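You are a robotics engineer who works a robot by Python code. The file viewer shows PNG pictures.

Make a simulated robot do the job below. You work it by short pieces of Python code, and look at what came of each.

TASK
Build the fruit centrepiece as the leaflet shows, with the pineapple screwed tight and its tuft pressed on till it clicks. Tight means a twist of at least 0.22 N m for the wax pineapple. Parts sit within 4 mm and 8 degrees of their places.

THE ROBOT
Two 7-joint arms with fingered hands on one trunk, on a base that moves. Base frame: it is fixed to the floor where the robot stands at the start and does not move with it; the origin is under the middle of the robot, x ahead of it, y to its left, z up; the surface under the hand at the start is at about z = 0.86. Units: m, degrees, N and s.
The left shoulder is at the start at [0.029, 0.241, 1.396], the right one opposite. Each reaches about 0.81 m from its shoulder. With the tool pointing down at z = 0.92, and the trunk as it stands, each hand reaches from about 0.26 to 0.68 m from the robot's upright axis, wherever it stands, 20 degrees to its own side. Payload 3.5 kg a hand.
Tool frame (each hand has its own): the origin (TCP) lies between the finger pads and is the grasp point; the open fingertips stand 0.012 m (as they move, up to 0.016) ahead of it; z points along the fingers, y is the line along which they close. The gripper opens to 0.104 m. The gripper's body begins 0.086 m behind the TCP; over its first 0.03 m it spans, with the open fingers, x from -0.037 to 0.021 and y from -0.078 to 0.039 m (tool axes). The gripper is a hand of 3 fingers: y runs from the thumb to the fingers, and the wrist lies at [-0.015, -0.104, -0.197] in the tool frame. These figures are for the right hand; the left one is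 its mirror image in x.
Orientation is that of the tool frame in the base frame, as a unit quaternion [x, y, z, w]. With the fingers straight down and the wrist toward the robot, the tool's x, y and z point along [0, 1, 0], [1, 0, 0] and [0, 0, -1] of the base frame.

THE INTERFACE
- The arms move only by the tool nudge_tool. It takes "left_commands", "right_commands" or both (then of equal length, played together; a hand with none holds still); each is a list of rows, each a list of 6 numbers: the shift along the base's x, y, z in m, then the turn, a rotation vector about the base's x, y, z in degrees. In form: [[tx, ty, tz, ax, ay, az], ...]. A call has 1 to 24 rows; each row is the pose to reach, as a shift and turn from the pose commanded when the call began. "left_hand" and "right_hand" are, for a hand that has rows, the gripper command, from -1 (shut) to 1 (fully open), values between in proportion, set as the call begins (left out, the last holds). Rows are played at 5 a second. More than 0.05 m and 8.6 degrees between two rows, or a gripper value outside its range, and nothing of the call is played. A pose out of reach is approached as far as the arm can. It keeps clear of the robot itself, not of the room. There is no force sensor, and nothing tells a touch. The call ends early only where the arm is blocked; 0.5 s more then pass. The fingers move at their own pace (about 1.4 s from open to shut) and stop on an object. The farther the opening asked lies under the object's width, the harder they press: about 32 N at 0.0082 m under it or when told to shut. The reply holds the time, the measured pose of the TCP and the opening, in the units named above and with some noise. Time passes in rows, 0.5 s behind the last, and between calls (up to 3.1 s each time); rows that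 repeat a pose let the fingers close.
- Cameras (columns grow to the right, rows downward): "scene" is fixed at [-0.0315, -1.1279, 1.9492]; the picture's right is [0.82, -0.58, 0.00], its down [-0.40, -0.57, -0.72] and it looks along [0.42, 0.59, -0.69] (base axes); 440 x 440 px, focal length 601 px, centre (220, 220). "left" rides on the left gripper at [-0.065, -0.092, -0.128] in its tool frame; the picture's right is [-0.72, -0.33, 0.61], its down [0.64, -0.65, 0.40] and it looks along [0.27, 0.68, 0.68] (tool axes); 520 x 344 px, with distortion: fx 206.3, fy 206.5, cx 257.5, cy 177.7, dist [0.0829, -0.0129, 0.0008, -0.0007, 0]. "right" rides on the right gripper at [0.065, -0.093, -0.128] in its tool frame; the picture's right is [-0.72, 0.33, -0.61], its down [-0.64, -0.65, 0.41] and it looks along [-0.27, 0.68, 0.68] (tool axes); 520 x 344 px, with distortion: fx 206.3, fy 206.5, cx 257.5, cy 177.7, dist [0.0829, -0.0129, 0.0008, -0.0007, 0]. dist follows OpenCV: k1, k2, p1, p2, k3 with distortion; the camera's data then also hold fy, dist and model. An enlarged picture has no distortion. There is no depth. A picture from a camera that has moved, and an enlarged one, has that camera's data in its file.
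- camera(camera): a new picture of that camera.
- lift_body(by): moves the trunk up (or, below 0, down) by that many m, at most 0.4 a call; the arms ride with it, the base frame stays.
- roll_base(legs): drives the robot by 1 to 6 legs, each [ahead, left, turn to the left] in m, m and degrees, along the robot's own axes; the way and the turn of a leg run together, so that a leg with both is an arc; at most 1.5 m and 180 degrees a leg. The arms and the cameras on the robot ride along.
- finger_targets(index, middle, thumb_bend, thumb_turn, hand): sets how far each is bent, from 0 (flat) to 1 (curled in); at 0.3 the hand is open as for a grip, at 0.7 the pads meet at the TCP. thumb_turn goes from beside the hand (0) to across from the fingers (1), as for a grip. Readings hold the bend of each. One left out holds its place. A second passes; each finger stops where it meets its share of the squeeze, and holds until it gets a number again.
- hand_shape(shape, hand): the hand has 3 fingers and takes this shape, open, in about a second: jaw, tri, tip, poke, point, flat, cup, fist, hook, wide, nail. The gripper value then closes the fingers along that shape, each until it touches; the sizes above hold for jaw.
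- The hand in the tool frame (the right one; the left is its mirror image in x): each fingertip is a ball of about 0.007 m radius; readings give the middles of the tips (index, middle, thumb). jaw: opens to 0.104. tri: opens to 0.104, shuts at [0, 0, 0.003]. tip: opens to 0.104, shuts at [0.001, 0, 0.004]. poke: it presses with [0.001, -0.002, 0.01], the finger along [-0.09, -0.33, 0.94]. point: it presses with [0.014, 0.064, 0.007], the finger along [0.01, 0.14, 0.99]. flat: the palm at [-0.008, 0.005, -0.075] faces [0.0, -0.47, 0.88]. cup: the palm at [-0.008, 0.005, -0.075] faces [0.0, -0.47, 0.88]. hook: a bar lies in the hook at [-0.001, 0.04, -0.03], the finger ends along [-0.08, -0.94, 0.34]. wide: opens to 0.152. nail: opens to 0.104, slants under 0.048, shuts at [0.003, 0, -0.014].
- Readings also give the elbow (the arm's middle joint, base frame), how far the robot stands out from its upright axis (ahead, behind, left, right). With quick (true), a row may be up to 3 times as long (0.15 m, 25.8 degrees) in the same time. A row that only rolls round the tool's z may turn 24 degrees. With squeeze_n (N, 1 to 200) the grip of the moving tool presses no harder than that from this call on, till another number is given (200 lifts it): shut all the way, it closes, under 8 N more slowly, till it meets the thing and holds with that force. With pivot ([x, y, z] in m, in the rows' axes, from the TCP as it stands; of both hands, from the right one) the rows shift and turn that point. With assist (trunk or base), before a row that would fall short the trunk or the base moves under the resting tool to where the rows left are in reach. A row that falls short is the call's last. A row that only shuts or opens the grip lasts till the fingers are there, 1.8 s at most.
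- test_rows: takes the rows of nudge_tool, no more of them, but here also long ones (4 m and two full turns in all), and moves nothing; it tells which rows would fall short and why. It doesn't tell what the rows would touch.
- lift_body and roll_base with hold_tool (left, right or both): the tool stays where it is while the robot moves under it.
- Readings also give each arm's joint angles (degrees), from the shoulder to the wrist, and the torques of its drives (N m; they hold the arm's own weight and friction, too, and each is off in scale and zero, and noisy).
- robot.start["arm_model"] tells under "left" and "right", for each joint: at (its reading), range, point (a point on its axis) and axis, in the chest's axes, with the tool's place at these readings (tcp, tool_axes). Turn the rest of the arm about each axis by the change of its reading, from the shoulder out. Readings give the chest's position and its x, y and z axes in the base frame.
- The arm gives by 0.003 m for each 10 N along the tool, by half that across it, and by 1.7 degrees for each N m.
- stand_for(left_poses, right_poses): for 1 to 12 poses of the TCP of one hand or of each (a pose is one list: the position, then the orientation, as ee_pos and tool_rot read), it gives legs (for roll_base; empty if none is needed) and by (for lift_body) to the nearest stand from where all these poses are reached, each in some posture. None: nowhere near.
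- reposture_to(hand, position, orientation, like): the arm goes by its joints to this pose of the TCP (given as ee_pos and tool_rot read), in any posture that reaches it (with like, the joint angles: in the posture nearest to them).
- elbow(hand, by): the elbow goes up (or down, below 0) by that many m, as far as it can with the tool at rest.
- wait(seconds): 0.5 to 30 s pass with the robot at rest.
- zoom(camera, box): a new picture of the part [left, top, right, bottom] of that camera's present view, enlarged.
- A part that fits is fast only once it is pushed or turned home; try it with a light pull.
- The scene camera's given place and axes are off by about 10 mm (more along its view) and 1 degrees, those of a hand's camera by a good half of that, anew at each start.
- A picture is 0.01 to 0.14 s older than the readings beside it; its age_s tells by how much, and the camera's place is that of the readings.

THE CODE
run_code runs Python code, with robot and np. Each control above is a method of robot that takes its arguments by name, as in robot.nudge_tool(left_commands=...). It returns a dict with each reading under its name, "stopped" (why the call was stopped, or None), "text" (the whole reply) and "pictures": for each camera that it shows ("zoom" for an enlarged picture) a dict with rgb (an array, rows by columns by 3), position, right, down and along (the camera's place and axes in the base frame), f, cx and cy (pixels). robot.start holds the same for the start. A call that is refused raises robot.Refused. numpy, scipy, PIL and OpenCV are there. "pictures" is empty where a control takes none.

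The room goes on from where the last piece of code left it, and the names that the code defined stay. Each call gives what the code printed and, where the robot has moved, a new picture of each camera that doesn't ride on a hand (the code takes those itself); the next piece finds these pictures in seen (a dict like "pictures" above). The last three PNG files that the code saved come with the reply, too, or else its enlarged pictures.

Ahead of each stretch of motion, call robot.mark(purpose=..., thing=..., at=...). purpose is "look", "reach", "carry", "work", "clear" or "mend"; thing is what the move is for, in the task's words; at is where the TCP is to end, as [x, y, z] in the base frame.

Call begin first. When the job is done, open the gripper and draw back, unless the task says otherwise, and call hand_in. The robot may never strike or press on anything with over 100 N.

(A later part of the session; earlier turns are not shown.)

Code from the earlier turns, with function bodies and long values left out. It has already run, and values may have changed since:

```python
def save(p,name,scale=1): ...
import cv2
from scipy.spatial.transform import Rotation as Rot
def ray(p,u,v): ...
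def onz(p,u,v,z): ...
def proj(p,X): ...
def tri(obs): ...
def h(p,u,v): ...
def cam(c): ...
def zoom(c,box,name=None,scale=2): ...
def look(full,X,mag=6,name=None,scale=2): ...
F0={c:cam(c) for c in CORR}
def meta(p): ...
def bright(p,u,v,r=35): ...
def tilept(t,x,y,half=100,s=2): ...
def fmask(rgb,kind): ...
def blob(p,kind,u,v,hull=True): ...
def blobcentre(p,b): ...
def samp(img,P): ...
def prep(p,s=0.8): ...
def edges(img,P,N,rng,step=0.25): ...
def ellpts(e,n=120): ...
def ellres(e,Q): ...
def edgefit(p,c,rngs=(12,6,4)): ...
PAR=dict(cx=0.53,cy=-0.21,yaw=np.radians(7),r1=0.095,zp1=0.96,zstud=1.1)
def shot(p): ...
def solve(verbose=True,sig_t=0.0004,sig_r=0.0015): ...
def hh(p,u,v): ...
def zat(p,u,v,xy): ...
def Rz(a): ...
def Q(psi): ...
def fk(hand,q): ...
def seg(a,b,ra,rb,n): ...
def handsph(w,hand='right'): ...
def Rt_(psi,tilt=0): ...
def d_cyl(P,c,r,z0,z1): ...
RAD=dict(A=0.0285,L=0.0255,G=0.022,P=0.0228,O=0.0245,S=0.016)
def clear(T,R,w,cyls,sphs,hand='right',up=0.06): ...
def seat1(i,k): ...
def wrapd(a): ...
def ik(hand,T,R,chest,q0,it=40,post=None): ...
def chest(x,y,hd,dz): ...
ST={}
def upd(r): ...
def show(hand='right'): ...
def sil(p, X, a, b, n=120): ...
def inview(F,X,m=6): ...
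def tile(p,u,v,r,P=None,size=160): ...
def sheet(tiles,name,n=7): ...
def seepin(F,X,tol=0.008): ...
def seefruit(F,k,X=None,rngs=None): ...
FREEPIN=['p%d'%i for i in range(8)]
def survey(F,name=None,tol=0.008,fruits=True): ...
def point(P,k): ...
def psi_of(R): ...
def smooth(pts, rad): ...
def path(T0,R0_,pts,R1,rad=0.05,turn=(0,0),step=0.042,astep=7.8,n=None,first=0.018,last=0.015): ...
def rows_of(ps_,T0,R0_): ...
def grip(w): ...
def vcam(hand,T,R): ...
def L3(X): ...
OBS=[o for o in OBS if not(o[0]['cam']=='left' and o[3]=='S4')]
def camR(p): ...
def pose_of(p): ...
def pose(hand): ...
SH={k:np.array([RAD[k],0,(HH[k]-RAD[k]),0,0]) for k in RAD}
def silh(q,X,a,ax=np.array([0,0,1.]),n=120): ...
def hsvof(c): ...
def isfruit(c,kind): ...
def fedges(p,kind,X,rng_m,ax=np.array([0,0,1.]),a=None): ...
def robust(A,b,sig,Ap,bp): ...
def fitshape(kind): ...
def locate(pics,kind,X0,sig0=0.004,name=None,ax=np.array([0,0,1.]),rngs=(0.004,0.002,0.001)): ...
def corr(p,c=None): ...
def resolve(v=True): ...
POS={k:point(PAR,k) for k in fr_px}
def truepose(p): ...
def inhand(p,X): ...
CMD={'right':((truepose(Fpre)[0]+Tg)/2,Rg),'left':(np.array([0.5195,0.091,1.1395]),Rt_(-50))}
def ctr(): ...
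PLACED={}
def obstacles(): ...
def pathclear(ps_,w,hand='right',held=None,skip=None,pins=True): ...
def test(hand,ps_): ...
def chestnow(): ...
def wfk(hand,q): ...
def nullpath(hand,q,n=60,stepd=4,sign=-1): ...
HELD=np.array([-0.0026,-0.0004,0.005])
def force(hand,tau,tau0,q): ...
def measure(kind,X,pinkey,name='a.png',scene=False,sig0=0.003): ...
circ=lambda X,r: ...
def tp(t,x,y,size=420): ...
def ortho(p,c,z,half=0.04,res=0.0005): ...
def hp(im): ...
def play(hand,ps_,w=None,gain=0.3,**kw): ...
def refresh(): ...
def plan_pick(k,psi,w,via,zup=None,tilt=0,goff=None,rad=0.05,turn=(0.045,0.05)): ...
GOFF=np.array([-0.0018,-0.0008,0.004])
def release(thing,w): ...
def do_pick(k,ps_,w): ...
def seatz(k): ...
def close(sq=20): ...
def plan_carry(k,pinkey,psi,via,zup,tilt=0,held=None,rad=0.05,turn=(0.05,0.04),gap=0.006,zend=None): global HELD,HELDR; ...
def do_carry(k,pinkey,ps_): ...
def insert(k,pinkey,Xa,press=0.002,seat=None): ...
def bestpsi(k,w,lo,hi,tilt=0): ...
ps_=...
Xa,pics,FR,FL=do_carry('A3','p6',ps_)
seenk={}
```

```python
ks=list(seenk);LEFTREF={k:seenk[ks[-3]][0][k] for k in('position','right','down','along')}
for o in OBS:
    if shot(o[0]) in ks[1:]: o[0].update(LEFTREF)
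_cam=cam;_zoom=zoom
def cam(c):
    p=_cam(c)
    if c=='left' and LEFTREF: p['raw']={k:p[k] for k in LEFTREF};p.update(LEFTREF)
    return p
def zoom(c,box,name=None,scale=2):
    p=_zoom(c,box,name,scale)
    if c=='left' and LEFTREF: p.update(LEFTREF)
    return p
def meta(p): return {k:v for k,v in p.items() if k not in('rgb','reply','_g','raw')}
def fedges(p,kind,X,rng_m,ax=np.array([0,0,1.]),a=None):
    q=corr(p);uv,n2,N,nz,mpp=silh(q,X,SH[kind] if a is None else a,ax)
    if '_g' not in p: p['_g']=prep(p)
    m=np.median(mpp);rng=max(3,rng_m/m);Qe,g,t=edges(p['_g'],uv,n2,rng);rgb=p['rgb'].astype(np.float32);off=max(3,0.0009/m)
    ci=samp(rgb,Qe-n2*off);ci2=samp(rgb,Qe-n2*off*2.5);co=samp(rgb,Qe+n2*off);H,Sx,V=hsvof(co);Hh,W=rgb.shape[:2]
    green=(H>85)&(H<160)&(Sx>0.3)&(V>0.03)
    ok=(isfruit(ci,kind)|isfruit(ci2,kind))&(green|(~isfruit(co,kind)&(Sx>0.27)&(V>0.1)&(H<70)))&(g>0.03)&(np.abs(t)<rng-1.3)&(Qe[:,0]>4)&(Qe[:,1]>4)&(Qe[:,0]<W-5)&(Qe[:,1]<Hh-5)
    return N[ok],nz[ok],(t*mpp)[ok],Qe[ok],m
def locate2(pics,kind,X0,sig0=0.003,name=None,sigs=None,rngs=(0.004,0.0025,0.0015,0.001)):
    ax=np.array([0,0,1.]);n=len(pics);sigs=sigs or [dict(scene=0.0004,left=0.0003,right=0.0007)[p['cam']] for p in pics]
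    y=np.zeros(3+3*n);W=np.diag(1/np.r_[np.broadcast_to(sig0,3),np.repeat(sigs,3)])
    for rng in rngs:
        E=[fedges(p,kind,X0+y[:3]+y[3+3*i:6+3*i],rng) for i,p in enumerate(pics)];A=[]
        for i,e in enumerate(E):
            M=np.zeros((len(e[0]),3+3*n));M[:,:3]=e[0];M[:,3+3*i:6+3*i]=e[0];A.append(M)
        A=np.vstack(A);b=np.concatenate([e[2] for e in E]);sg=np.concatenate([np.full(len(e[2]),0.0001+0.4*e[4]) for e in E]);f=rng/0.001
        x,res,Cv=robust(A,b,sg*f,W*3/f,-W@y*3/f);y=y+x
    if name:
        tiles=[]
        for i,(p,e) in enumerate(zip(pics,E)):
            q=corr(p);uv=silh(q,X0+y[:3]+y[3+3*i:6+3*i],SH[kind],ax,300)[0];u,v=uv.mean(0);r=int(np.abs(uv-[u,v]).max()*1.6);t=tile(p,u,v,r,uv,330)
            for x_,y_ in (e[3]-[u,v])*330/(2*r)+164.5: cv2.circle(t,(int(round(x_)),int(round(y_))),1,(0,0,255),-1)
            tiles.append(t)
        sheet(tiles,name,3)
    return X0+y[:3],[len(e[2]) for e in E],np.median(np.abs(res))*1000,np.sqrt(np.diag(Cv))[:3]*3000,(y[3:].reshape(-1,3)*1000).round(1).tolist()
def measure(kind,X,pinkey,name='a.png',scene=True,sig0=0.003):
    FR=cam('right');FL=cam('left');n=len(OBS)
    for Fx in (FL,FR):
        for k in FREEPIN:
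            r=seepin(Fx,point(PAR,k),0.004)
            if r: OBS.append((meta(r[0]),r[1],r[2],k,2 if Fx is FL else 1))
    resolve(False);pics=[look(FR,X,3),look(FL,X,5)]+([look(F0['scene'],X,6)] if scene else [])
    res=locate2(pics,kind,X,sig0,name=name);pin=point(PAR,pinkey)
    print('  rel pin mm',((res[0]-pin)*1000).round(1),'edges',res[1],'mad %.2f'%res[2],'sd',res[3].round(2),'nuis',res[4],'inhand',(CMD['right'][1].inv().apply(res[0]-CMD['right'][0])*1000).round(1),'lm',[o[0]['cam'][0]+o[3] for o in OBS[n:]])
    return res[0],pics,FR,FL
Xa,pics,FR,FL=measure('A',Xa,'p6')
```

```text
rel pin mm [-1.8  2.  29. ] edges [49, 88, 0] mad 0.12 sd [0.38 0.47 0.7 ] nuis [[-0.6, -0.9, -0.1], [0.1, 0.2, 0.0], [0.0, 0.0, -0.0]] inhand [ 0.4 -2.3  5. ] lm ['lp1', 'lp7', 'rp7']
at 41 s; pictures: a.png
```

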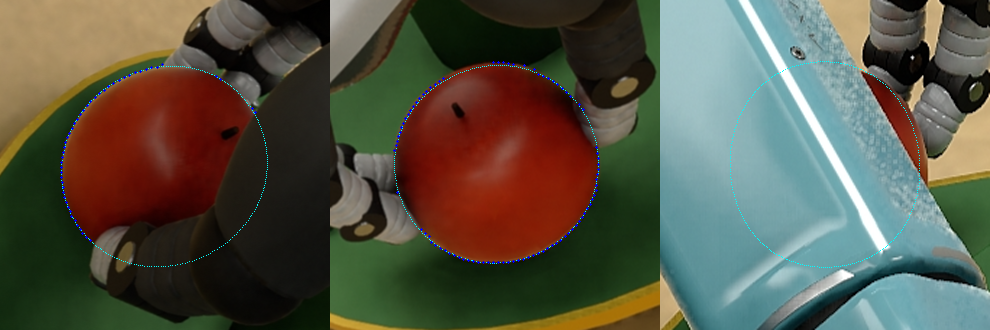

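```python
def locate2(pics,kind,X0,sig0=0.003,name=None,sigs=None,rngs=(0.004,0.0025,0.0015,0.001)):
    ax=np.array([0,0,1.]);n=len(pics);sigs=sigs or [dict(scene=0.0004,left=0.0003,right=0.0007)[p['cam']] for p in pics]
    y=np.zeros(3+4*n);W=np.diag(1/np.r_[np.broadcast_to(sig0,3),np.repeat(sigs,3),[0.0001 if p['cam']!='left' else 0.0006 for p in pics]])
    sh=lambda i:SH[kind]+np.r_[y[3+3*n+i],0,0,0,0]
    for rng in rngs:
        E=[fedges(p,kind,X0+y[:3]+y[3+3*i:6+3*i],rng,a=sh(i)) for i,p in enumerate(pics)];A=[]
        for i,e in enumerate(E):
            M=np.zeros((len(e[0]),3+4*n));M[:,:3]=e[0];M[:,3+3*i:6+3*i]=e[0];M[:,3+3*n+i]=1;A.append(M)
        A=np.vstack(A);b=np.concatenate([e[2] for e in E]);sg=np.concatenate([np.full(len(e[2]),0.0001+0.4*e[4]) for e in E]);f=rng/0.001
        x,res,Cv=robust(A,b,sg*f,W*3/f,-W@y*3/f);y=y+x
    if name:
        tiles=[]
        for i,(p,e) in enumerate(zip(pics,E)):
            q=corr(p);uv=silh(q,X0+y[:3]+y[3+3*i:6+3*i],sh(i),ax,300)[0];u,v=uv.mean(0);r=int(np.abs(uv-[u,v]).max()*1.6);t=tile(p,u,v,r,uv,330)
            for x_,y_ in (e[3]-[u,v])*330/(2*r)+164.5: cv2.circle(t,(int(round(x_)),int(round(y_))),1,(0,0,255),-1)
            tiles.append(t)
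        sheet(tiles,name,3)
    return X0+y[:3],[len(e[2]) for e in E],np.median(np.abs(res))*1000,np.sqrt(np.diag(Cv))[:3]*3000,(y[3:]*1000).round(1).tolist()
T,R=CMD['right'];res=locate2(pics,'A',T+R.apply(HELD),0.002,name='a.png');print((res[0]-point(PAR,'p6'))*1000,res[1:])
FLv=look(FL,point(PAR,'p6'),6,'b.png');print(proj(corr(FLv),[point(PAR,'p6')-[0,0,0.019]])*2)
```

```text
[-1.25376485  0.99889242 27.94384411] ([47, 88, 4], np.float64(0.10440700395093867), array([0.41361869, 0.54966227, 0.80583892]), [-0.5, -0.0, -0.1, -0.0, 0.0, -0.0, 0.1, -0.0, 0.0, 0.0, 0.4, 0.0])
[[566.09030316 410.042082  ]]
at 41 s; pictures: a.png, b.png
```

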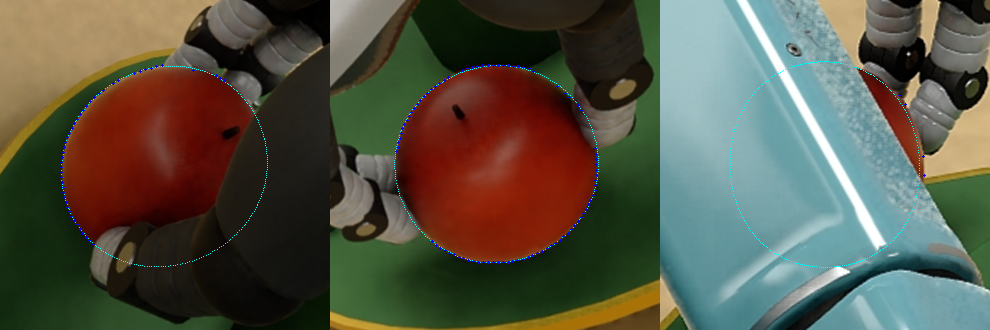

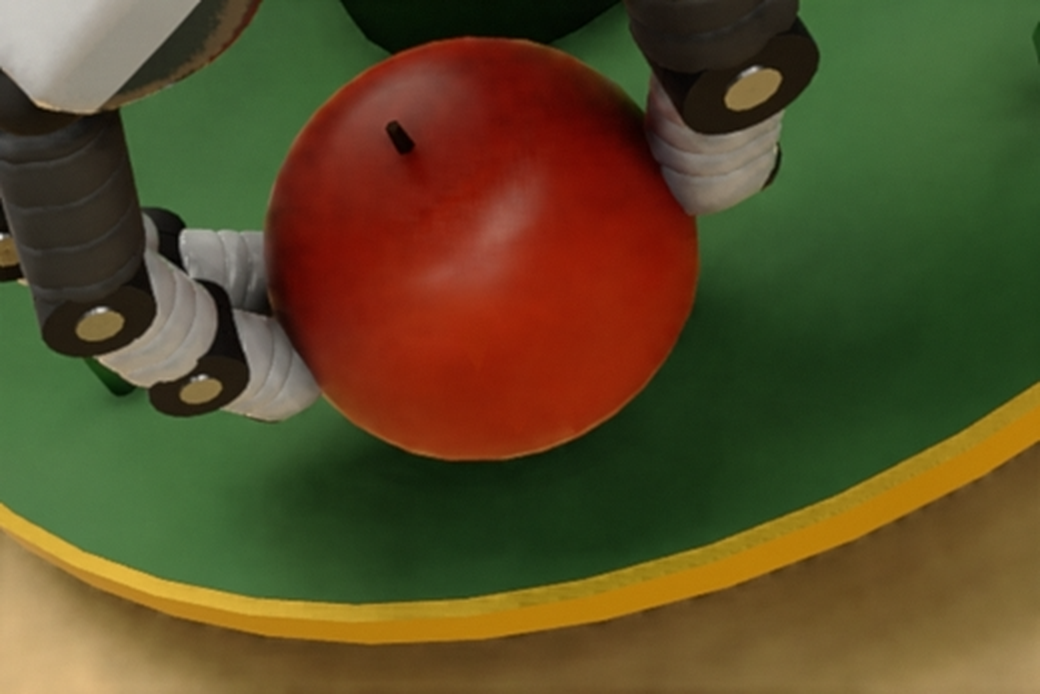

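```python
if insert('A3','p6',point(PAR,'p6')+[-0.001,0.0004,0.0275]):
    release('apple',0.069)
    bestpsi('A4',0.069,-40,60)
    ps_=plan_pick('A4',-15,0.069,[[0.46,-0.13,1.01],[0.445,-0.21,1.01],[0.5,-0.38,0.995]],zup=1.0);print(test('right',ps_))
```

```text
right n=5 t=42.2 err [0.9 0.7 1.8] deg [-0.01 -0.2   0.24] w 0.0438 elb [ 0.38 -0.41  1.09] q [ 46   5 -70  96   8 -89  64] 
  force [0.1 1.6 1.3] tips [[0.0053, 0.0291, 0.004], [-0.0121, 0.0293, 0.0036], [-0.0011, -0.0313, 0.003]]
  rel pin mm [ 0.8 -0.3  4.7] edges [48, 96, 9] mad 0.09 sd [0.31 0.36 0.53] nuis [-0.5, 0.4, -0.2, -0.0, -0.0, 0.0, 0.3, -0.1, 0.0, 0.0, 0.4, 0.0] inhand [-1.9 -1.3  4.5] lm ['lp3', 'lp7', 'rp7']
  seat err [ 0.8 -0.4  0. ] True
right n=1 t=43.7 err [ 0.3 -0.1  1. ] deg [-0.1  -0.13  0.24] w 0.0698 elb [ 0.38 -0.41  1.09] q [ 46   5 -70  95   8 -89  64] 
A4 [(-40, 14), (-35, 17), (-30, 21), (-25, 19), (-20, 15), (-15, 11), (-10, 9), (-5, 6), (0, 5), (5, 4), (10, 4), (15, 5), (20, 4), (25, 4), (30, 4), (35, 5), (40, 7), (45, 10), (50, 13), (55, 12), (60, 8)]
pick A4 rows 23 clear [1, 1, 12, 21, 30, 21, 18, 20, 40, 66, 69, 84, 88, 88, 65, 53, 53, 59, 55, 41, 22, 5, 2]
True
at 44 s; pictures: scene, a.png
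```

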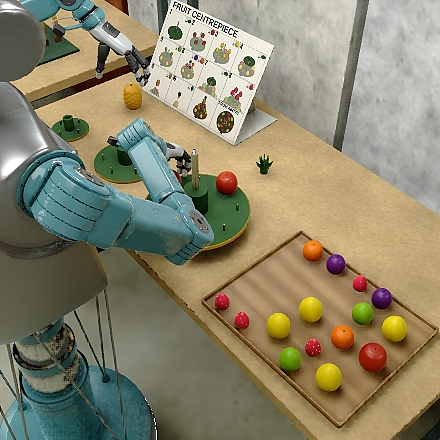

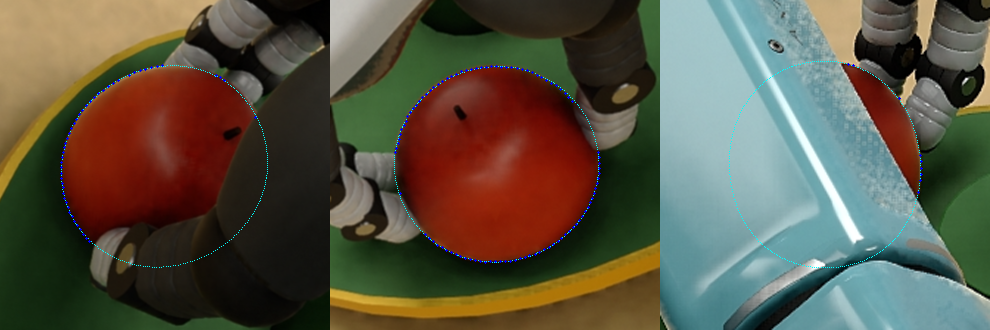

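```python
p=do_pick('A4',ps_,0.069)
ps_=plan_carry('A4','p2',0,[],0.985)
if test('right',ps_):
    close();Xa,pics,FR,FL=do_carry('A4','p2',ps_)
```

```text
right n=22 t=48.5 err [ 1.3 -0.2 -1.9] deg [-0.02 -0.16  0.05] w 0.0693 elb [ 0.26 -0.72  1.22] q [ 20  75 -41  75  59 -29  34] 
  pre-grasp: located-POS [-1.9 -0.3  1.6] [59] inhand(cam frame) [-2.1 -1.   1.7] rel CMD [-1.9 -1.2  3.4]
carry A4 rows 15 clear [17, 26, 40, 47, 46, 42, 39, 45, 65, 94, 77, 54, 32, 16, 1]
right n=1 t=49.8 err [ 0.   0.7 -0. ] deg [-0.01 -0.11  0.03] w 0.0511 elb [ 0.26 -0.72  1.22] q [ 20  75 -41  75  59 -30  34] 
  tips [[0.0059, 0.0306, 0.0046], [-0.0109, 0.0311, 0.0034], [-0.0004, -0.0357, 0.0036]]
right n=15 t=53.3 err [-0.2  0.2  1.6] deg [-0.08  0.08  0.32] w 0.0437 elb [ 0.36 -0.57  1.1 ] q [ 39  35 -56 120  15 -94  67] 
  tips [[0.0053, 0.0299, 0.0041], [-0.0113, 0.0301, 0.004], [-0.0006, -0.0325, 0.0025]]
  rel pin mm [-0.5 -0.6 30.5] edges [47, 64, 52] mad 0.13 sd [0.3  0.34 0.34] nuis [-0.4, 0.3, -0.0, -0.0, 0.0, -0.0, 0.2, -0.1, 0.0, 0.0, 0.2, 0.1] inhand [-2.5 -1.7  3.2] lm ['lp1', 'lp3', 'lp5', 'lp7', 'rp1', 'rp3', 'rp5']
at 53 s; pictures: scene, a.png
```

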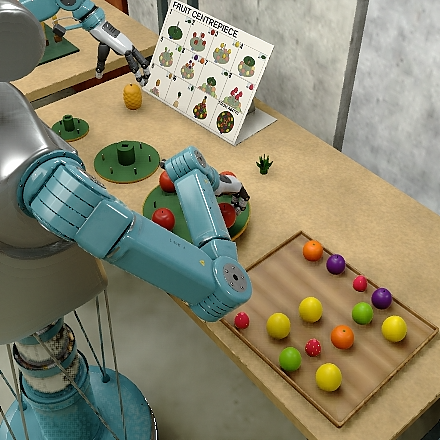

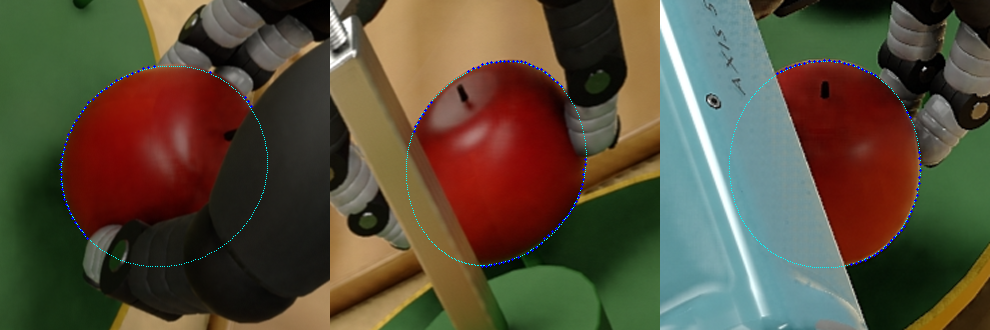

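```python
if insert('A4','p2',Xa): release('apple',0.068)
RAD.update(A=0.0277,L=0.025,G=0.022,P=0.022,O=0.0238,S=0.016)
def placeclear(k,pinkey,w,ps,tilt=0):
    cy,sp=obstacles();sp=[(c,r-0.002) for c,r in sp];X=point(PAR,pinkey)+[0,0,seatz(k)]
    return [int(1000*clear(X-Rt_(a,tilt).apply(GOFF),Rt_(a,tilt),w,cy,sp,up=0.07)) for a in ps]
psis=np.arange(-50,161,10);print('     ',' '.join('%3d'%a for a in psis))
for pk in ('p1','p3','p5','p7'):
    for tl in (0,10,20): print(pk,'%2d'%tl,' '.join('%3d'%a for a in placeclear('L1',pk,0.06,psis,tl)))
for k in ('L1','L2','L3','L4'): bestpsi(k,0.064,-40,130)
```

```text
right n=5 t=54.6 err [0.6 0.3 2.9] deg [ 0.02 -0.02  0.23] w 0.0437 elb [ 0.35 -0.57  1.09] q [ 36  35 -57 117  12 -89  68] 
  force [ 0.9 -1.6  5.9] tips [[0.0053, 0.0299, 0.0041], [-0.0113, 0.0301, 0.004], [-0.0006, -0.0325, 0.0025]]
  rel pin mm [ 0.5 -0.   5. ] edges [48, 45, 36] mad 0.11 sd [0.33 0.36 0.38] nuis [-0.4, 0.1, 0.1, -0.1, 0.0, -0.1, 0.3, -0.1, 0.1, 0.0, 0.1, 0.0] inhand [-2.6 -1.2  1. ] lm ['lp1', 'lp3', 'lp5', 'lp7', 'rp1', 'rp3', 'rp5']
  seat err [ 0.5 -0.1  0.2] True
right n=1 t=55.9 err [0.3 0.5 1.2] deg [0.11 0.06 0.23] w 0.0696 elb [ 0.35 -0.57  1.09] q [ 36  35 -58 117  12 -89  68] 
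      -50 -40 -30 -20 -10   0  10  20  30  40  50  60  70  80  90 100 110 120 130 140 150 160
p1  0   4   0  -2  -3  -3  -3   0   5  10   8  10   8   8   8   2  -1  -3  -2  -3  -2   2   4
p1 10   2  -4  -8  -8  -8  -9  -5   1   5   2   4   3   3   5  -1  -7  -9  -7  -9  -7  -1   6
p1 20  -1  -9 -15 -15 -15 -15 -10  -2   1   0   0   0   0   1  -6 -13 -16 -13 -16 -13  -6   1
p3  0 -21 -20 -11 -16 -20 -12   2   5   3   4   0  -2  -2  -2  -3   0   5  10   8  10   8   8
p3 10   8   9   9   8  -2 -16 -17  -2   7   2  -4  -8  -8  -8  -8  -4   1   5   2   4   3   3
p3 20   2   2   2   1   1   1  -2  -6   0  -1  -9 -15 -14 -14 -15 -10  -1   1   0   0   0   0
p5  0  -3  -2   2   4   3   5   7  -4 -14 -21 -20 -11 -16 -20 -12   2   5   4   4   0  -2  -3
p5 10  -9  -7  -2   5   7   8   8   8   8   8   9   9   8  -2 -16 -17  -2   7   2  -4  -8  -8
p5 20 -16 -13  -6   1   1   1   1   1   1   2   2   2   1   1   1  -2  -6   0  -1  -9 -15 -15
p7  0   8  10   8   8   9   3  -1  -3  -1  -3  -2   2   4   3   4   7  -4 -14 -21 -20 -11 -16
p7 10   2   4   3   3   7   0  -6  -8  -6  -9  -7  -1   5   6   7   8   8   8   8   9   9   8
p7 20   0   0   0   0   1  -5 -12 -15 -12 -16 -13  -6   1   1   1   1   1   1   2   2   2   1
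L1 [(-40, 11), (-35, 8), (-30, 5), (-25, 3), (-20, 1), (-15, 0), (-10, 1), (-5, 2), (0, 1), (5, 0), (10, 0), (15, 2), (20, 3), (25, 6), (30, 9), (35, 12), (40, 16), (45, 17), (50, 15), (55, 13), (60, 12), (65, 11), (70, 11), (75, 11), (80, 12), (85, 13), (90, 15), (95, 17), (100, 17), (105, 15), (110, 13), (115, 12), (120, 12), (125, 12), (130, 13)]
L2 [(-40, 21), (-35, 19), (-30, 16), (-25, 14), (-20, 12), (-15, 10), (-10, 9), (-5, 8), (0, 8), (5, 8), (10, 9), (15, 11), (20, 13), (25, 15), (30, 18), (35, 21), (40, 24), (45, 26), (50, 25), (55, 25), (60, 25), (65, 26), (70, 24), (75, 22), (80, 20), (85, 18), (90, 17), (95, 16), (100, 16), (105, 16), (110, 17), (115, 18), (120, 19), (125, 22), (130, 18)]
L3 [(-40, 16), (-35, 18), (-30, 21), (-25, 24), (-20, 27), (-15, 30), (-10, 33), (-5, 36), (0, 33), (5, 30), (10, 28), (15, 27), (20, 26), (25, 25), (30, 22), (35, 19), (40, 17), (45, 14), (50, 13), (55, 11), (60, 11), (65, 11), (70, 12), (75, 12), (80, 11), (85, 11), (90, 9), (95, 7), (100, 5), (105, 4), (110, 4), (115, 5), (120, 5), (125, 4), (130, 4)]
L4 [(-40, 8), (-35, 11), (-30, 14), (-25, 17), (-20, 20), (-15, 23), (-10, 27), (-5, 30), (0, 33), (5, 31), (10, 27), (15, 24), (20, 21), (25, 17), (30, 14), (35, 12), (40, 10), (45, 8), (50, 7), (55, 7), (60, 8), (65, 8), (70, 7), (75, 6), (80, 3), (85, 0), (90, -1), (95, -3), (100, -4), (105, -4), (110, -3), (115, -3), (120, -4), (125, -4), (130, -3)]
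at 56 s; pictures: scene, a.png
```

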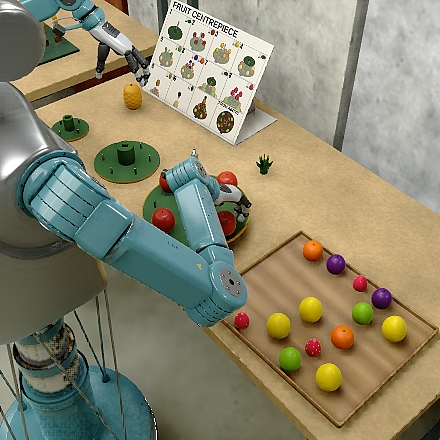

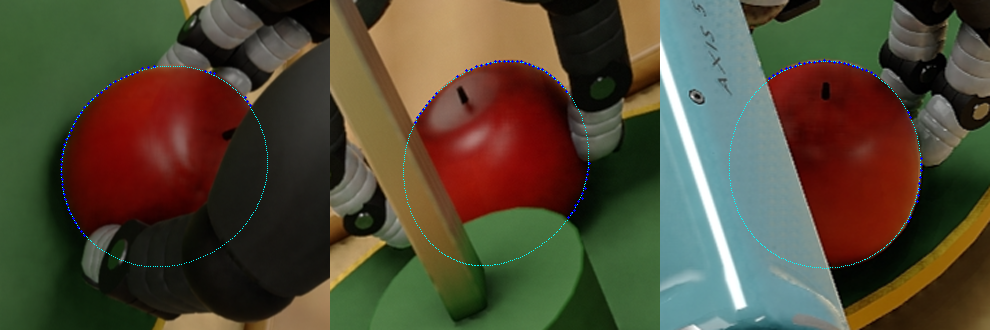

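```python
refresh()
def forearm(hand='right'):
    T,R=CMD[hand];W=T+R.apply([-0.015 if hand=='right' else 0.015,-0.104,-0.197]);E=np.array(ST[hand+'_elbow']);A=seg(W,E,0.05,0.055,20);cy,sp=obstacles()
    return int(1000*min([(d_cyl(A[:,:3],*c)-A[:,3]).min() for c in cy]+[(np.linalg.norm(A[:,:3]-c,axis=1)-r-A[:,3]).min() for c,r in sp]))
ps_=plan_pick('L4',0,0.066,[],zup=0.995)
if test('right',ps_):
    p=do_pick('L4',ps_,0.066)
    ps_=plan_carry('L4','p5',3,[[0.49,-0.35,1.01],[0.445,-0.2,1.02],[0.48,-0.1,1.015]],1.0,zend=1.015,rad=0.06);print(test('right',ps_))
```

```text
L [24.92 -1.28  6.99  5.03 -1.75] n 601 mad 0.153 {'L1': [-0.1, -0.0, 0.0], 'L2': [-0.1, -0.1, 0.0], 'L3': [-0.1, -0.2, 0.0], 'L4': [-0.2, -0.2, 0.0]}
G [22.03  0.92  4.06  5.42  1.96] n 206 mad 0.097 {'G1': [-0.4, -0.1, -2.1], 'G2': [-0.2, -0.0, -2.1]}
P [21.89 -1.09  5.24  4.23 -3.16] n 324 mad 0.17 {'P1': [-0.3, 0.0, 0.0], 'P2': [-0.3, -0.2, 0.0]}
O [23.65  0.03  5.87 -2.55 -0.09] n 314 mad 0.186 {'O1': [-0.2, -0.2, 0.0], 'O2': [-0.4, -0.2, 0.0]}
S [16.03 -2.37  4.99 11.45  2.38] n 647 mad 0.158 {'S1': [0.1, 0.2, 0.0], 'S2': [0.1, 0.4, 0.0], 'S3': [0.0, -0.2, 0.0], 'S4': [-1.2, -0.7, 0.0]}
pick L4 rows 16 clear [0, 0, 8, 23, 43, 72, 77, 76, 64, 54, 54, 55, 47, 25, 7, 4]
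right n=15 t=59.4 err [0.2 0.9 0.2] deg [ 0.   -0.16 -0.16] w 0.0667 elb [ 0.34 -0.66  1.17] q [ 41  54 -36  45  76 -40 -18] 
  pre-grasp: located-POS [-0.8  0.3  0.6] [56] inhand(cam frame) [-2.1  0.3  3.3] rel CMD [-2.1 -0.8  4.1]
carry L4 rows 24 clear [23, 29, 44, 59, 62, 67, 62, 63, 74, 97, 94, 70, 53, 49, 48, 26, 21, 20, 34, 24, 23, 30, 20, 5]
True
at 59 s; pictures: scene, a.png
```

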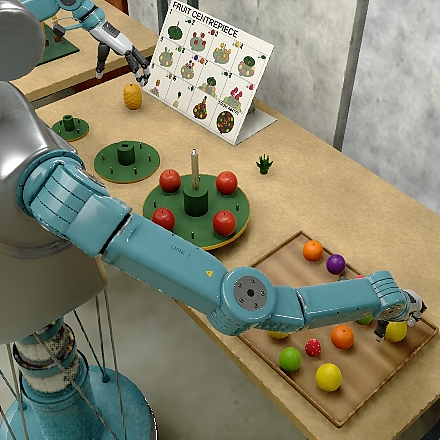

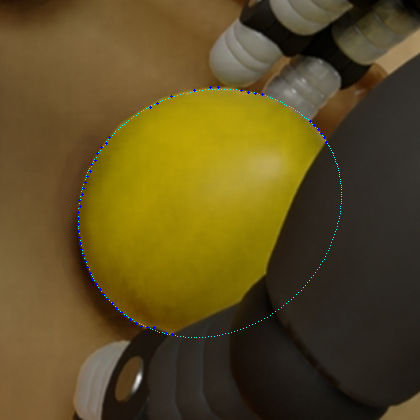

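```python
close();Xa,pics,FR,FL=do_carry('L4','p5',ps_);print('forearm',forearm());save(FL,'left.png',2)
```

```text
right n=1 t=60.9 err [0.2 0.7 0.1] deg [ 0.   -0.11 -0.11] w 0.0432 elb [ 0.34 -0.66  1.17] q [ 41  54 -36  45  76 -40 -18] 
  tips [[0.0056, 0.027, 0.0043], [-0.0113, 0.0271, 0.0043], [-0.0005, -0.0305, 0.0033]]
right n=24 t=66.2 err [1.3 0.6 1.1] deg [-0.16 -0.    0.24] w 0.0403 elb [ 0.45 -0.41  1.19] q [ 71   7 -88  84  31 -82  85] 
  tips [[0.0057, 0.0253, 0.0039], [-0.0113, 0.0271, 0.0043], [-0.0005, -0.0303, 0.0033]]
  rel pin mm [-0.2  0.2 30.9] edges [46, 85, 0] mad 0.09 sd [0.63 0.69 0.93] nuis [0.0, 0.1, -0.1, -0.0, -0.0, 0.0, 0.0, 0.0, 0.0, -0.0, 0.3, 0.0] inhand [-2.  -1.4  3.9] lm ['lp1', 'lp7', 'rp3']
forearm 34
at 66 s; pictures: scene, a.png, left.png
```

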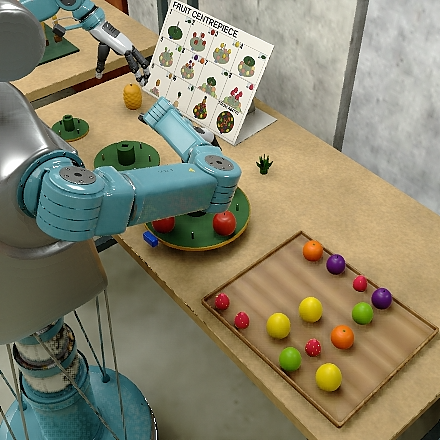

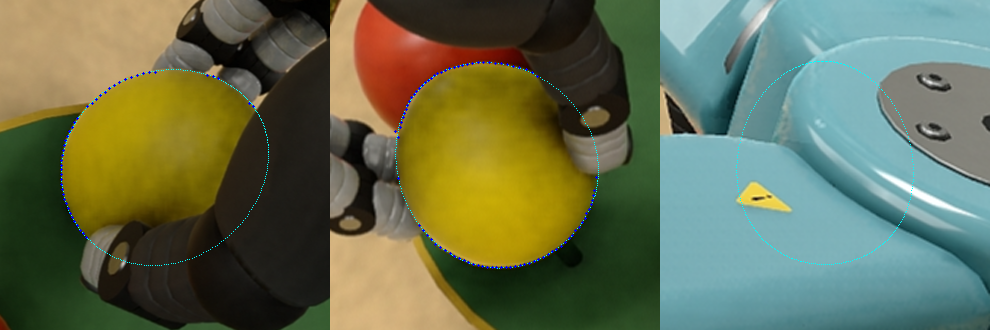

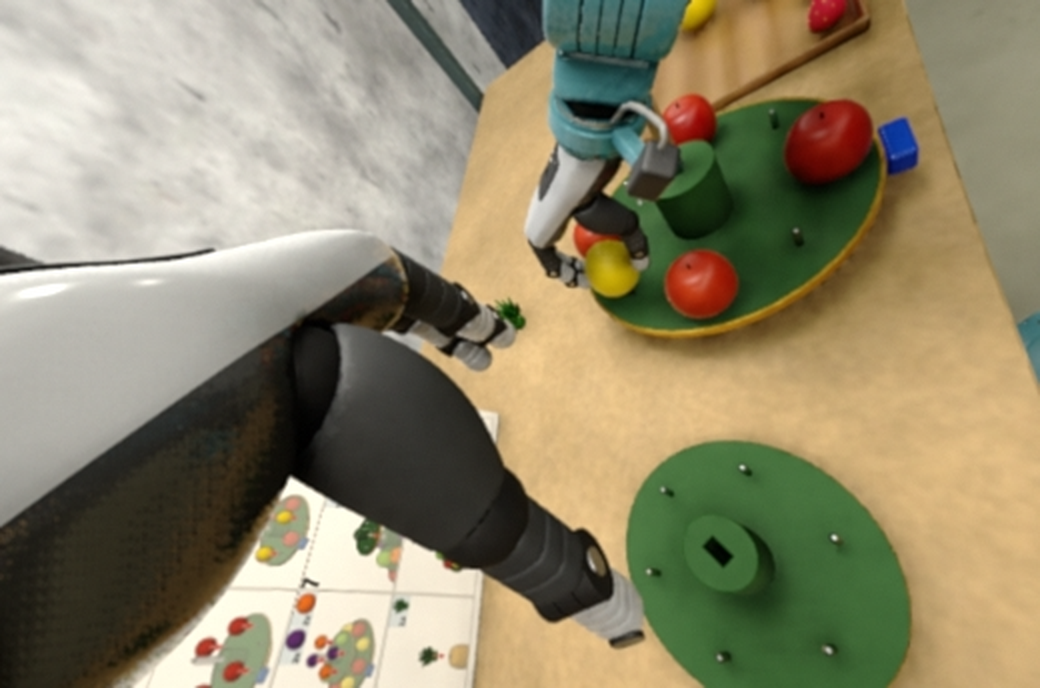

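```python
if insert('L4','p5',Xa):
    print('forearm',forearm());release('lemon',0.06)
    ps_=plan_pick('L3',-5,0.06,[[0.48,-0.1,1.01],[0.445,-0.2,1.012],[0.48,-0.36,1.0]],zup=1.01,rad=0.06);print(test('right',ps_))
```

```text
right n=5 t=67.5 err [-0.1  0.2  1.9] deg [-0.11 -0.16  0.17] w 0.0403 elb [ 0.45 -0.41  1.18] q [ 68   6 -89  81  28 -79  86] 
  force [ 0.8 -1.4  5.2] tips [[0.0057, 0.0253, 0.0039], [-0.0113, 0.0271, 0.0043], [-0.0005, -0.0303, 0.0033]]
  rel pin mm [-0.3  0.4  4.9] edges [45, 78, 1] mad 0.09 sd [0.47 0.52 0.76] nuis [-0.1, 0.2, -0.3, 0.0, -0.0, 0.0, -0.0, 0.0, 0.0, -0.0, 0.2, 0.0] inhand [-1.6 -1.7  2.4] lm ['lp1', 'lp7', 'rp3']
  seat err [-0.4  0.4 -0.5] True
forearm 15
right n=1 t=68.8 err [-0.6  0.3  0.4] deg [-0.11 -0.    0.17] w 0.0584 elb [ 0.45 -0.41  1.18] q [ 68   6 -89  80  28 -79  86] 
pick L3 rows 24 clear [0, 0, 10, 23, 35, 34, 32, 18, 19, 25, 46, 44, 51, 74, 84, 82, 63, 58, 58, 53, 46, 23, 5, 1]
True
at 69 s; pictures: scene, a.png
```

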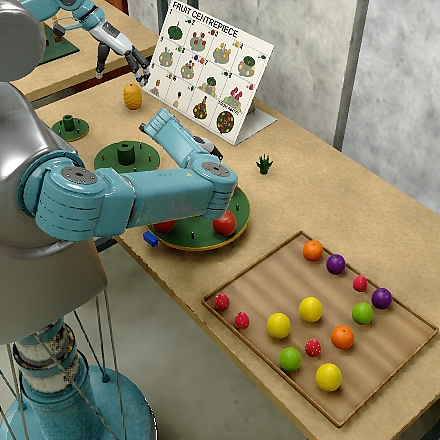

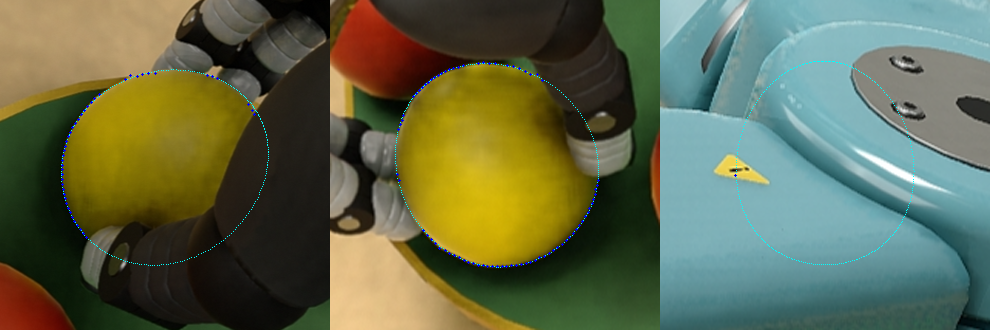

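```python
p=do_pick('L3',ps_,0.0645)
ps_=plan_carry('L3','p7',-15,[[0.475,-0.36,1.005],[0.44,-0.22,1.018]],1.0,zend=1.005,rad=0.05);print(test('right',ps_))
```

```text
right n=23 t=71.8 err [-25.6 339.9 103.4] deg [0.01 0.32 3.62] w 0.0634 elb [ 0.36 -0.68  1.26] q [  79   64 -104  144   27  -83   99] 
  pre-grasp: located-POS [-1.  -1.2  1.5] [56] inhand(cam frame) [-341.9   34.5  106.7] rel CMD [-103.    13.9   35. ]
carry L3 rows 18 clear [18, 37, 43, 35, 35, 27, 30, 48, 53, 54, 56, 37, 28, 3, -12, -10, 8, 5]
right hand would fall short: row 1, 2, 3, 4, 13, 14, 15, 16, 17, 18 (row 1: joint 4 at its end (1 is at the shoulder); short by 0.015 m and 0.0 degrees; no clear posture reaches the last pose from here; it does with the base 0.0 m ahead and 0.2 to the left; with assist the robot looks for a place from which the rows are in reach)
right fingertips at the last pose, as now bent (base frame): [[0.5, 0.197, 1.062], [0.496, 0.18, 1.062], [0.422, 0.208, 1.064]]
False
at 72 s; pictures: scene, a.png
```

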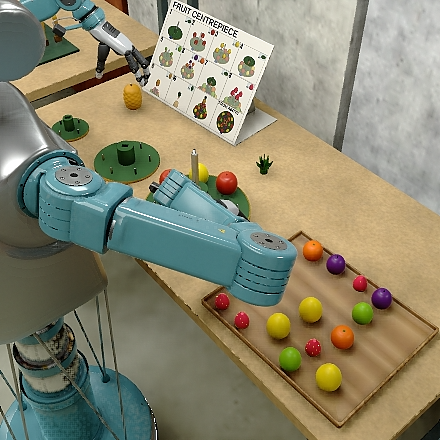

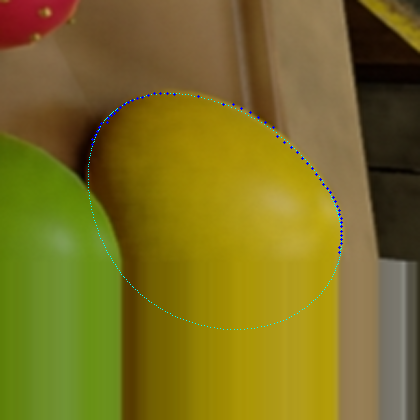

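```python
import re
print(ST['right_ee_pos'],ST['right_tool_rot'],ST['right_fingertips'],ST['chest position'])
t=robot.test_rows(right_commands=[[0,0,0,0,0,0]])['text'];print(t)
T=np.array(ST['right_ee_pos']);R=Rot.from_quat(ST['right_tool_rot']);print((T+R.apply(ST['right_fingertips'])).round(4))
CMD['right']=(T,R)
def wristd(ps_,hand='right'):
    cp,cR=chestnow();s=-1 if hand=='right' else 1;Sh=cp+cR@[0.02,0.2405*s,0]
    return np.array([np.linalg.norm(T+R.apply([0.015*s,-0.104,-0.197])-Sh) for T,R in ps_])
print(wristd([CMD['right']]))
def test(hand,ps_):
    t=robot.test_rows(**{hand+'_commands':rows_of(ps_[:24],*CMD[hand])})['text'];ok=t.startswith('every row');d=wristd(ps_,hand)
    if not ok: print(t)
    if d.min()<0.252 or d.max()>0.575: print('wrist distance',d.round(3));ok=False
    return ok
_play=play
def play(hand,ps_,w=None,gain=0.3,lim=0.008,**kw):
    r=_play(hand,ps_,w,gain,**kw)
    if np.linalg.norm(np.array(ST[hand+'_ee_pos'])-ps_[-1][0])>lim:
        CMD[hand]=(np.array(ST[hand+'_ee_pos']),Rot.from_quat(ST[hand+'_tool_rot']));print(r['text']);raise RuntimeError('short')
    return r
Rg=Rt_(-5);Tg=POS['L3']-Rg.apply(GOFF)
ps_=[CMD['right']]+path(*CMD['right'],[[0.52,-0.45,0.98],[0.515,-0.6,0.975],[Tg[0],Tg[1],0.97],Tg],Rg,first=0.025,last=0.02);print(pathclear(ps_,0.064),wristd(ps_).round(3),robot.test_rows(right_commands=rows_of(ps_[1:],*CMD['right']))['text'])
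```

```text
[0.483, -0.3923, 0.9968] [0.716, 0.699, -0.002, -0.002] [[0.0063, 0.0392, 0.0041], [-0.0108, 0.0398, 0.0043], [-0.0001, -0.0391, 0.0036]] [0.1207, -0.2064, 1.3063]
every row is in reach
right fingertips at the last pose, as now bent (base frame): [[0.524, -0.389, 0.993], [0.524, -0.406, 0.993], [0.445, -0.393, 0.994]]
[[ 0.5223 -0.3869  0.9925]
 [ 0.5225 -0.4041  0.9923]
 [ 0.4439 -0.3915  0.9934]]
[0.2365318]
[70, 72, 83, 78, 74, 56, 51, 52, 50, 47, 23, 6, 3] [0.237 0.246 0.26  0.274 0.284 0.297 0.314 0.335 0.358 0.385 0.411 0.424
 0.432] every row is in reach
right fingertips at the last pose, as now bent (base frame): [[0.55, -0.731, 0.889], [0.548, -0.748, 0.889], [0.471, -0.73, 0.89]]
at 72 s; pictures: scene
```

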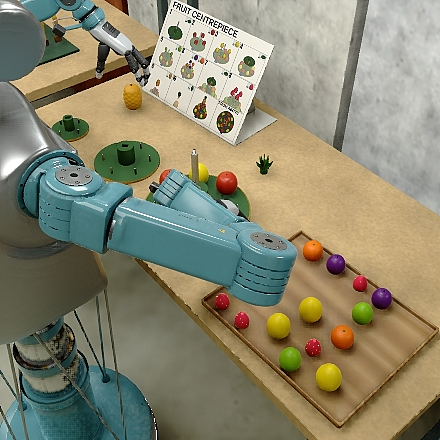

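```python
def cmdsync(hand='right'):
    t=robot.test_rows(**{hand+'_commands':[[0,0,0,0,0,0]]})['text'];P=np.array(eval(t.split('(base frame):')[1].split('\n')[0]));T,R=CMD[hand]
    return (P-(T+R.apply(ST[hand+'_fingertips']))).mean(0)
d=cmdsync();CMD['right']=(CMD['right'][0]+0.7*d,CMD['right'][1])
ps_=[CMD['right']]+path(*CMD['right'],[[0.52,-0.45,0.98],[0.515,-0.6,0.975],[Tg[0],Tg[1],0.97],Tg],Rg,first=0.025,last=0.02)
p=do_pick('L3',ps_,None);print(cmdsync()*1000)
ps_=plan_carry('L3','p7',-15,[[0.525,-0.42,0.99],[0.46,-0.26,1.012],[0.445,-0.2,1.014]],0.985,zend=1.005,rad=0.05);print(test('right',ps_),wristd(ps_).round(3))
```

```text
right n=12 t=74.7 err [ 0.1 -0.8 -1.1] deg [ 0.15 -0.17  0.13] w 0.0634 elb [ 0.21 -0.74  1.29] q [  75   95 -118   96   36  -11   61] 
  pre-grasp: located-POS [0.6 0.6 0.5] [62] inhand(cam frame) [-0.4  0.3  1.6] rel CMD [-1.6 -0.8  3.7]
[ 0.21504276 -0.25307674  0.24970875]
carry L3 rows 20 clear [34, 38, 50, 57, 55, 45, 43, 48, 67, 88, 70, 50, 42, 42, 32, 21, 21, 26, 19, 5]
True [0.424 0.412 0.39  0.36  0.334 0.312 0.294 0.281 0.273 0.271 0.267 0.263
 0.263 0.269 0.283 0.305 0.339 0.374 0.389 0.394]
at 75 s; pictures: scene, a.png
```

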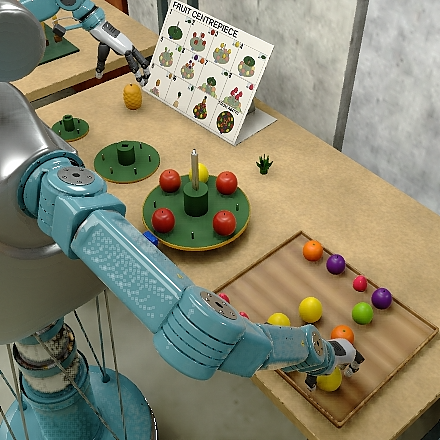

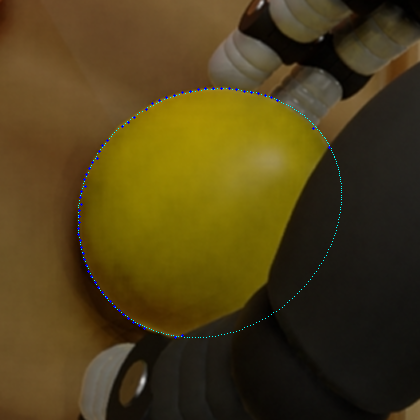

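```python
close();Xa,pics,FR,FL=do_carry('L3','p7',ps_);print('forearm',forearm())
```

```text
right n=1 t=76.0 err [ 0.2 -1.1 -0.3] deg [-0.06 -0.27  0.09] w 0.0437 elb [ 0.21 -0.74  1.29] q [  75   95 -118   96   37  -11   61] 
  tips [[0.0057, 0.027, 0.0036], [-0.0113, 0.0269, 0.0033], [-0.0006, -0.0335, 0.0031]]
right n=20 t=80.5 err [ 1.9  0.2 -2.2] deg [-0.07  0.09  0.05] w 0.0386 elb [ 0.47 -0.38  1.24] q [  82    1 -108  106   46 -102  133] 
  tips [[0.0053, 0.0278, 0.0038], [-0.0111, 0.0248, 0.0036], [-0.0007, -0.0304, 0.0022]]
  rel pin mm [ 1.3  1.4 28.5] edges [50, 96, 21] mad 0.09 sd [0.28 0.34 0.4 ] nuis [0.1, 0.7, -0.1, 0.0, -0.1, 0.1, -0.0, -0.1, -0.1, 0.0, 0.2, 0.0] inhand [-0.1 -0.6  4.9] lm ['lp3', 'rp1']
forearm 116
at 80 s; pictures: scene, a.png
```

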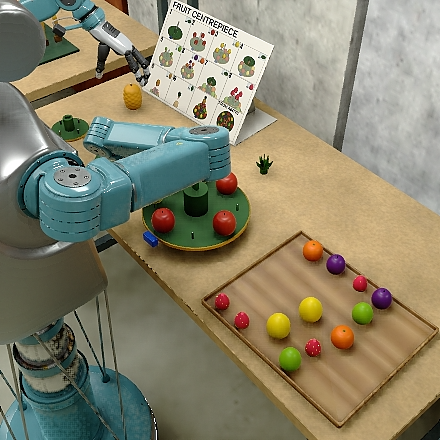

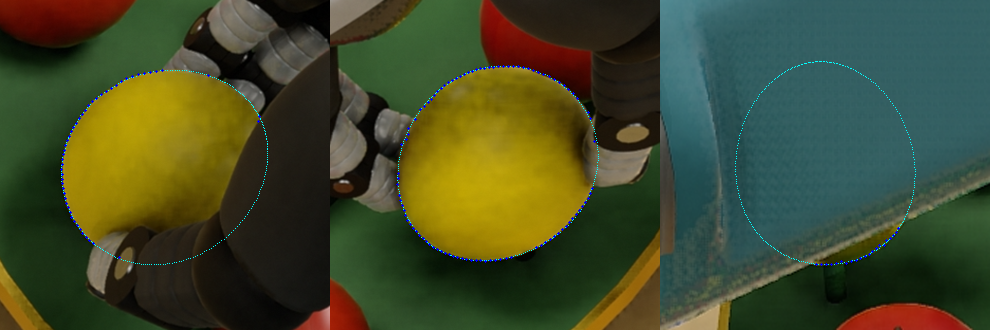

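```python
if insert('L3','p7',Xa):
    release('lemon',0.0645)
    ps_=plan_pick('L1',45,0.0645,[[0.455,-0.25,1.005],[0.52,-0.42,0.98]],zup=1.01,rad=0.05);print(test('right',ps_),wristd(ps_).round(3))
```

```text
right n=5 t=81.8 err [1.6 0.5 0.9] deg [0.11 0.04 0.03] w 0.0386 elb [ 0.46 -0.38  1.22] q [  79    0 -110  104   44 -100  134] 
  force [ 1.1  1.2 -0.7] tips [[0.0053, 0.0278, 0.0038], [-0.0111, 0.0248, 0.0036], [-0.0007, -0.0304, 0.0022]]
  rel pin mm [-0.4  1.4  6.1] edges [49, 93, 11] mad 0.07 sd [0.28 0.38 0.47] nuis [0.1, 0.2, -0.1, 0.1, -0.0, 0.0, -0.2, 0.1, -0.0, -0.0, 0.1, 0.0] inhand [ 1.1 -1.3  2.2] lm ['lp3', 'rp1']
  seat err [-0.3  1.4  0.7] True
right n=1 t=83.1 err [1.3 0.7 0.8] deg [0.11 0.04 0.03] w 0.0655 elb [ 0.46 -0.38  1.22] q [  79    0 -110  104   44 -100  134] 
pick L1 rows 17 clear [3, 4, 12, 14, 12, 16, 38, 28, 28, 38, 64, 74, 58, 42, 22, 6, 3]
wrist distance [0.401 0.393 0.378 0.339 0.3   0.271 0.255 0.252 0.26  0.274 0.29  0.307
 0.328 0.356 0.385 0.399 0.407]
False [0.401 0.393 0.378 0.339 0.3   0.271 0.255 0.252 0.26  0.274 0.29  0.307
 0.328 0.356 0.385 0.399 0.407]
at 83 s; pictures: scene, a.png
```

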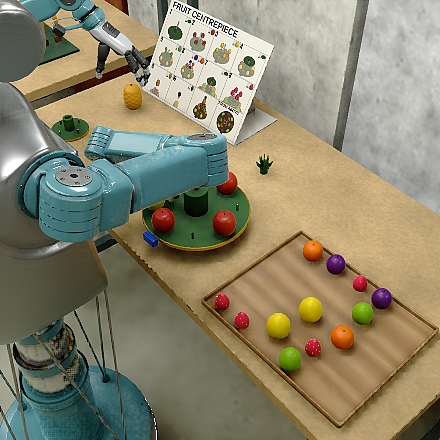

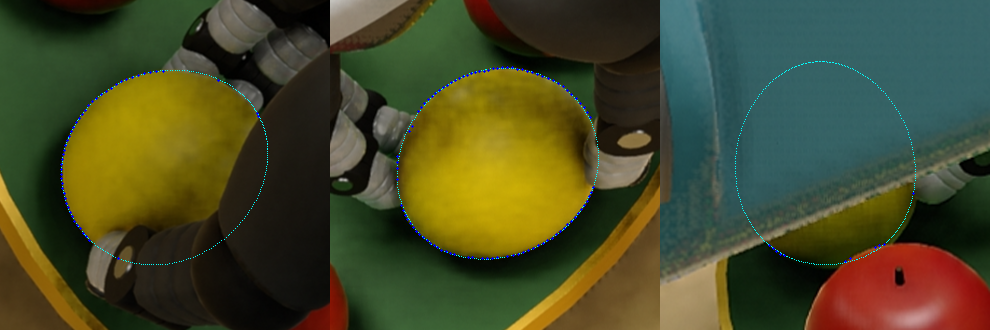

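```python
def checkplaced(keys=None,name='b.png'):
    tiles=[];FL=cam('left')
    for pk,(k,X) in PLACED.items():
        if keys and pk not in keys: continue
        pics=[look(F0['scene'],X,6)]+([look(FL,X,5)] if inview(FL,X) else [])
        try:
            res=locate2(pics,k[0],X,0.002,rngs=(0.003,0.002,0.001));print(pk,k,((res[0]-X)*1000).round(1),res[1],res[3].round(1))
        except Exception as ex: print(pk,ex)
        for p in pics:
            uv=silh(corr(p),X,SH[k[0]],n=300)[0];u,v=uv.mean(0);tiles.append(tile(p,u,v,int(np.abs(uv-[u,v]).max()*1.4),uv,200))
    sheet(tiles,name,6)
ps_=plan_pick('L1',45,0.0645,[[0.462,-0.245,1.008],[0.53,-0.38,0.985]],zup=1.012,rad=0.05)
if test('right',ps_):
    p=do_pick('L1',ps_,None);checkplaced()
    ps_=plan_carry('L1','p1',48,[[0.51,-0.42,0.985]],0.98,zend=0.99,rad=0.05);print(test('right',ps_),wristd(ps_).round(3))
```

```text
pick L1 rows 17 clear [3, 4, 12, 11, 8, 11, 32, 21, 21, 34, 62, 76, 59, 43, 22, 7, 3]
right n=16 t=86.9 err [ 1.1 -0.1  1. ] deg [ 0.21 -0.09 -0.39] w 0.0656 elb [ 0.24 -0.73  1.28] q [  88   88 -129  103  119  -15  -54] 
  pre-grasp: located-POS [ 1.  -1.4 -0.2] [50] inhand(cam frame) [-2.7  0.6  4.8] rel CMD [-1.5 -1.   4.3]
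p0 A1 [-1.3  0.4  0.8] [73, 91] [0.3 0.4 0.4]
p4 A2 [-0.4 -0.4  0.2] [97, 102] [0.3 0.3 0.4]
p6 A3 [ 0.3 -0.6  0.2] [90, 120] [0.3 0.3 0.4]
p2 A4 [ 0.5 -0.3  0.1] [96, 64] [0.3 0.4 0.4]
p5 L4 [-0.6 -0.2 -0.7] [63, 115] [0.3 0.3 0.4]
p7 L3 [-0.4  0.2 -0.6] [90, 113] [0.3 0.3 0.4]
carry L1 rows 12 clear [22, 29, 45, 67, 70, 76, 64, 41, 27, 25, 18, 5]
True [0.399 0.386 0.366 0.344 0.328 0.315 0.304 0.294 0.287 0.286 0.291 0.297]
at 87 s; pictures: scene, a.png, b.png
```

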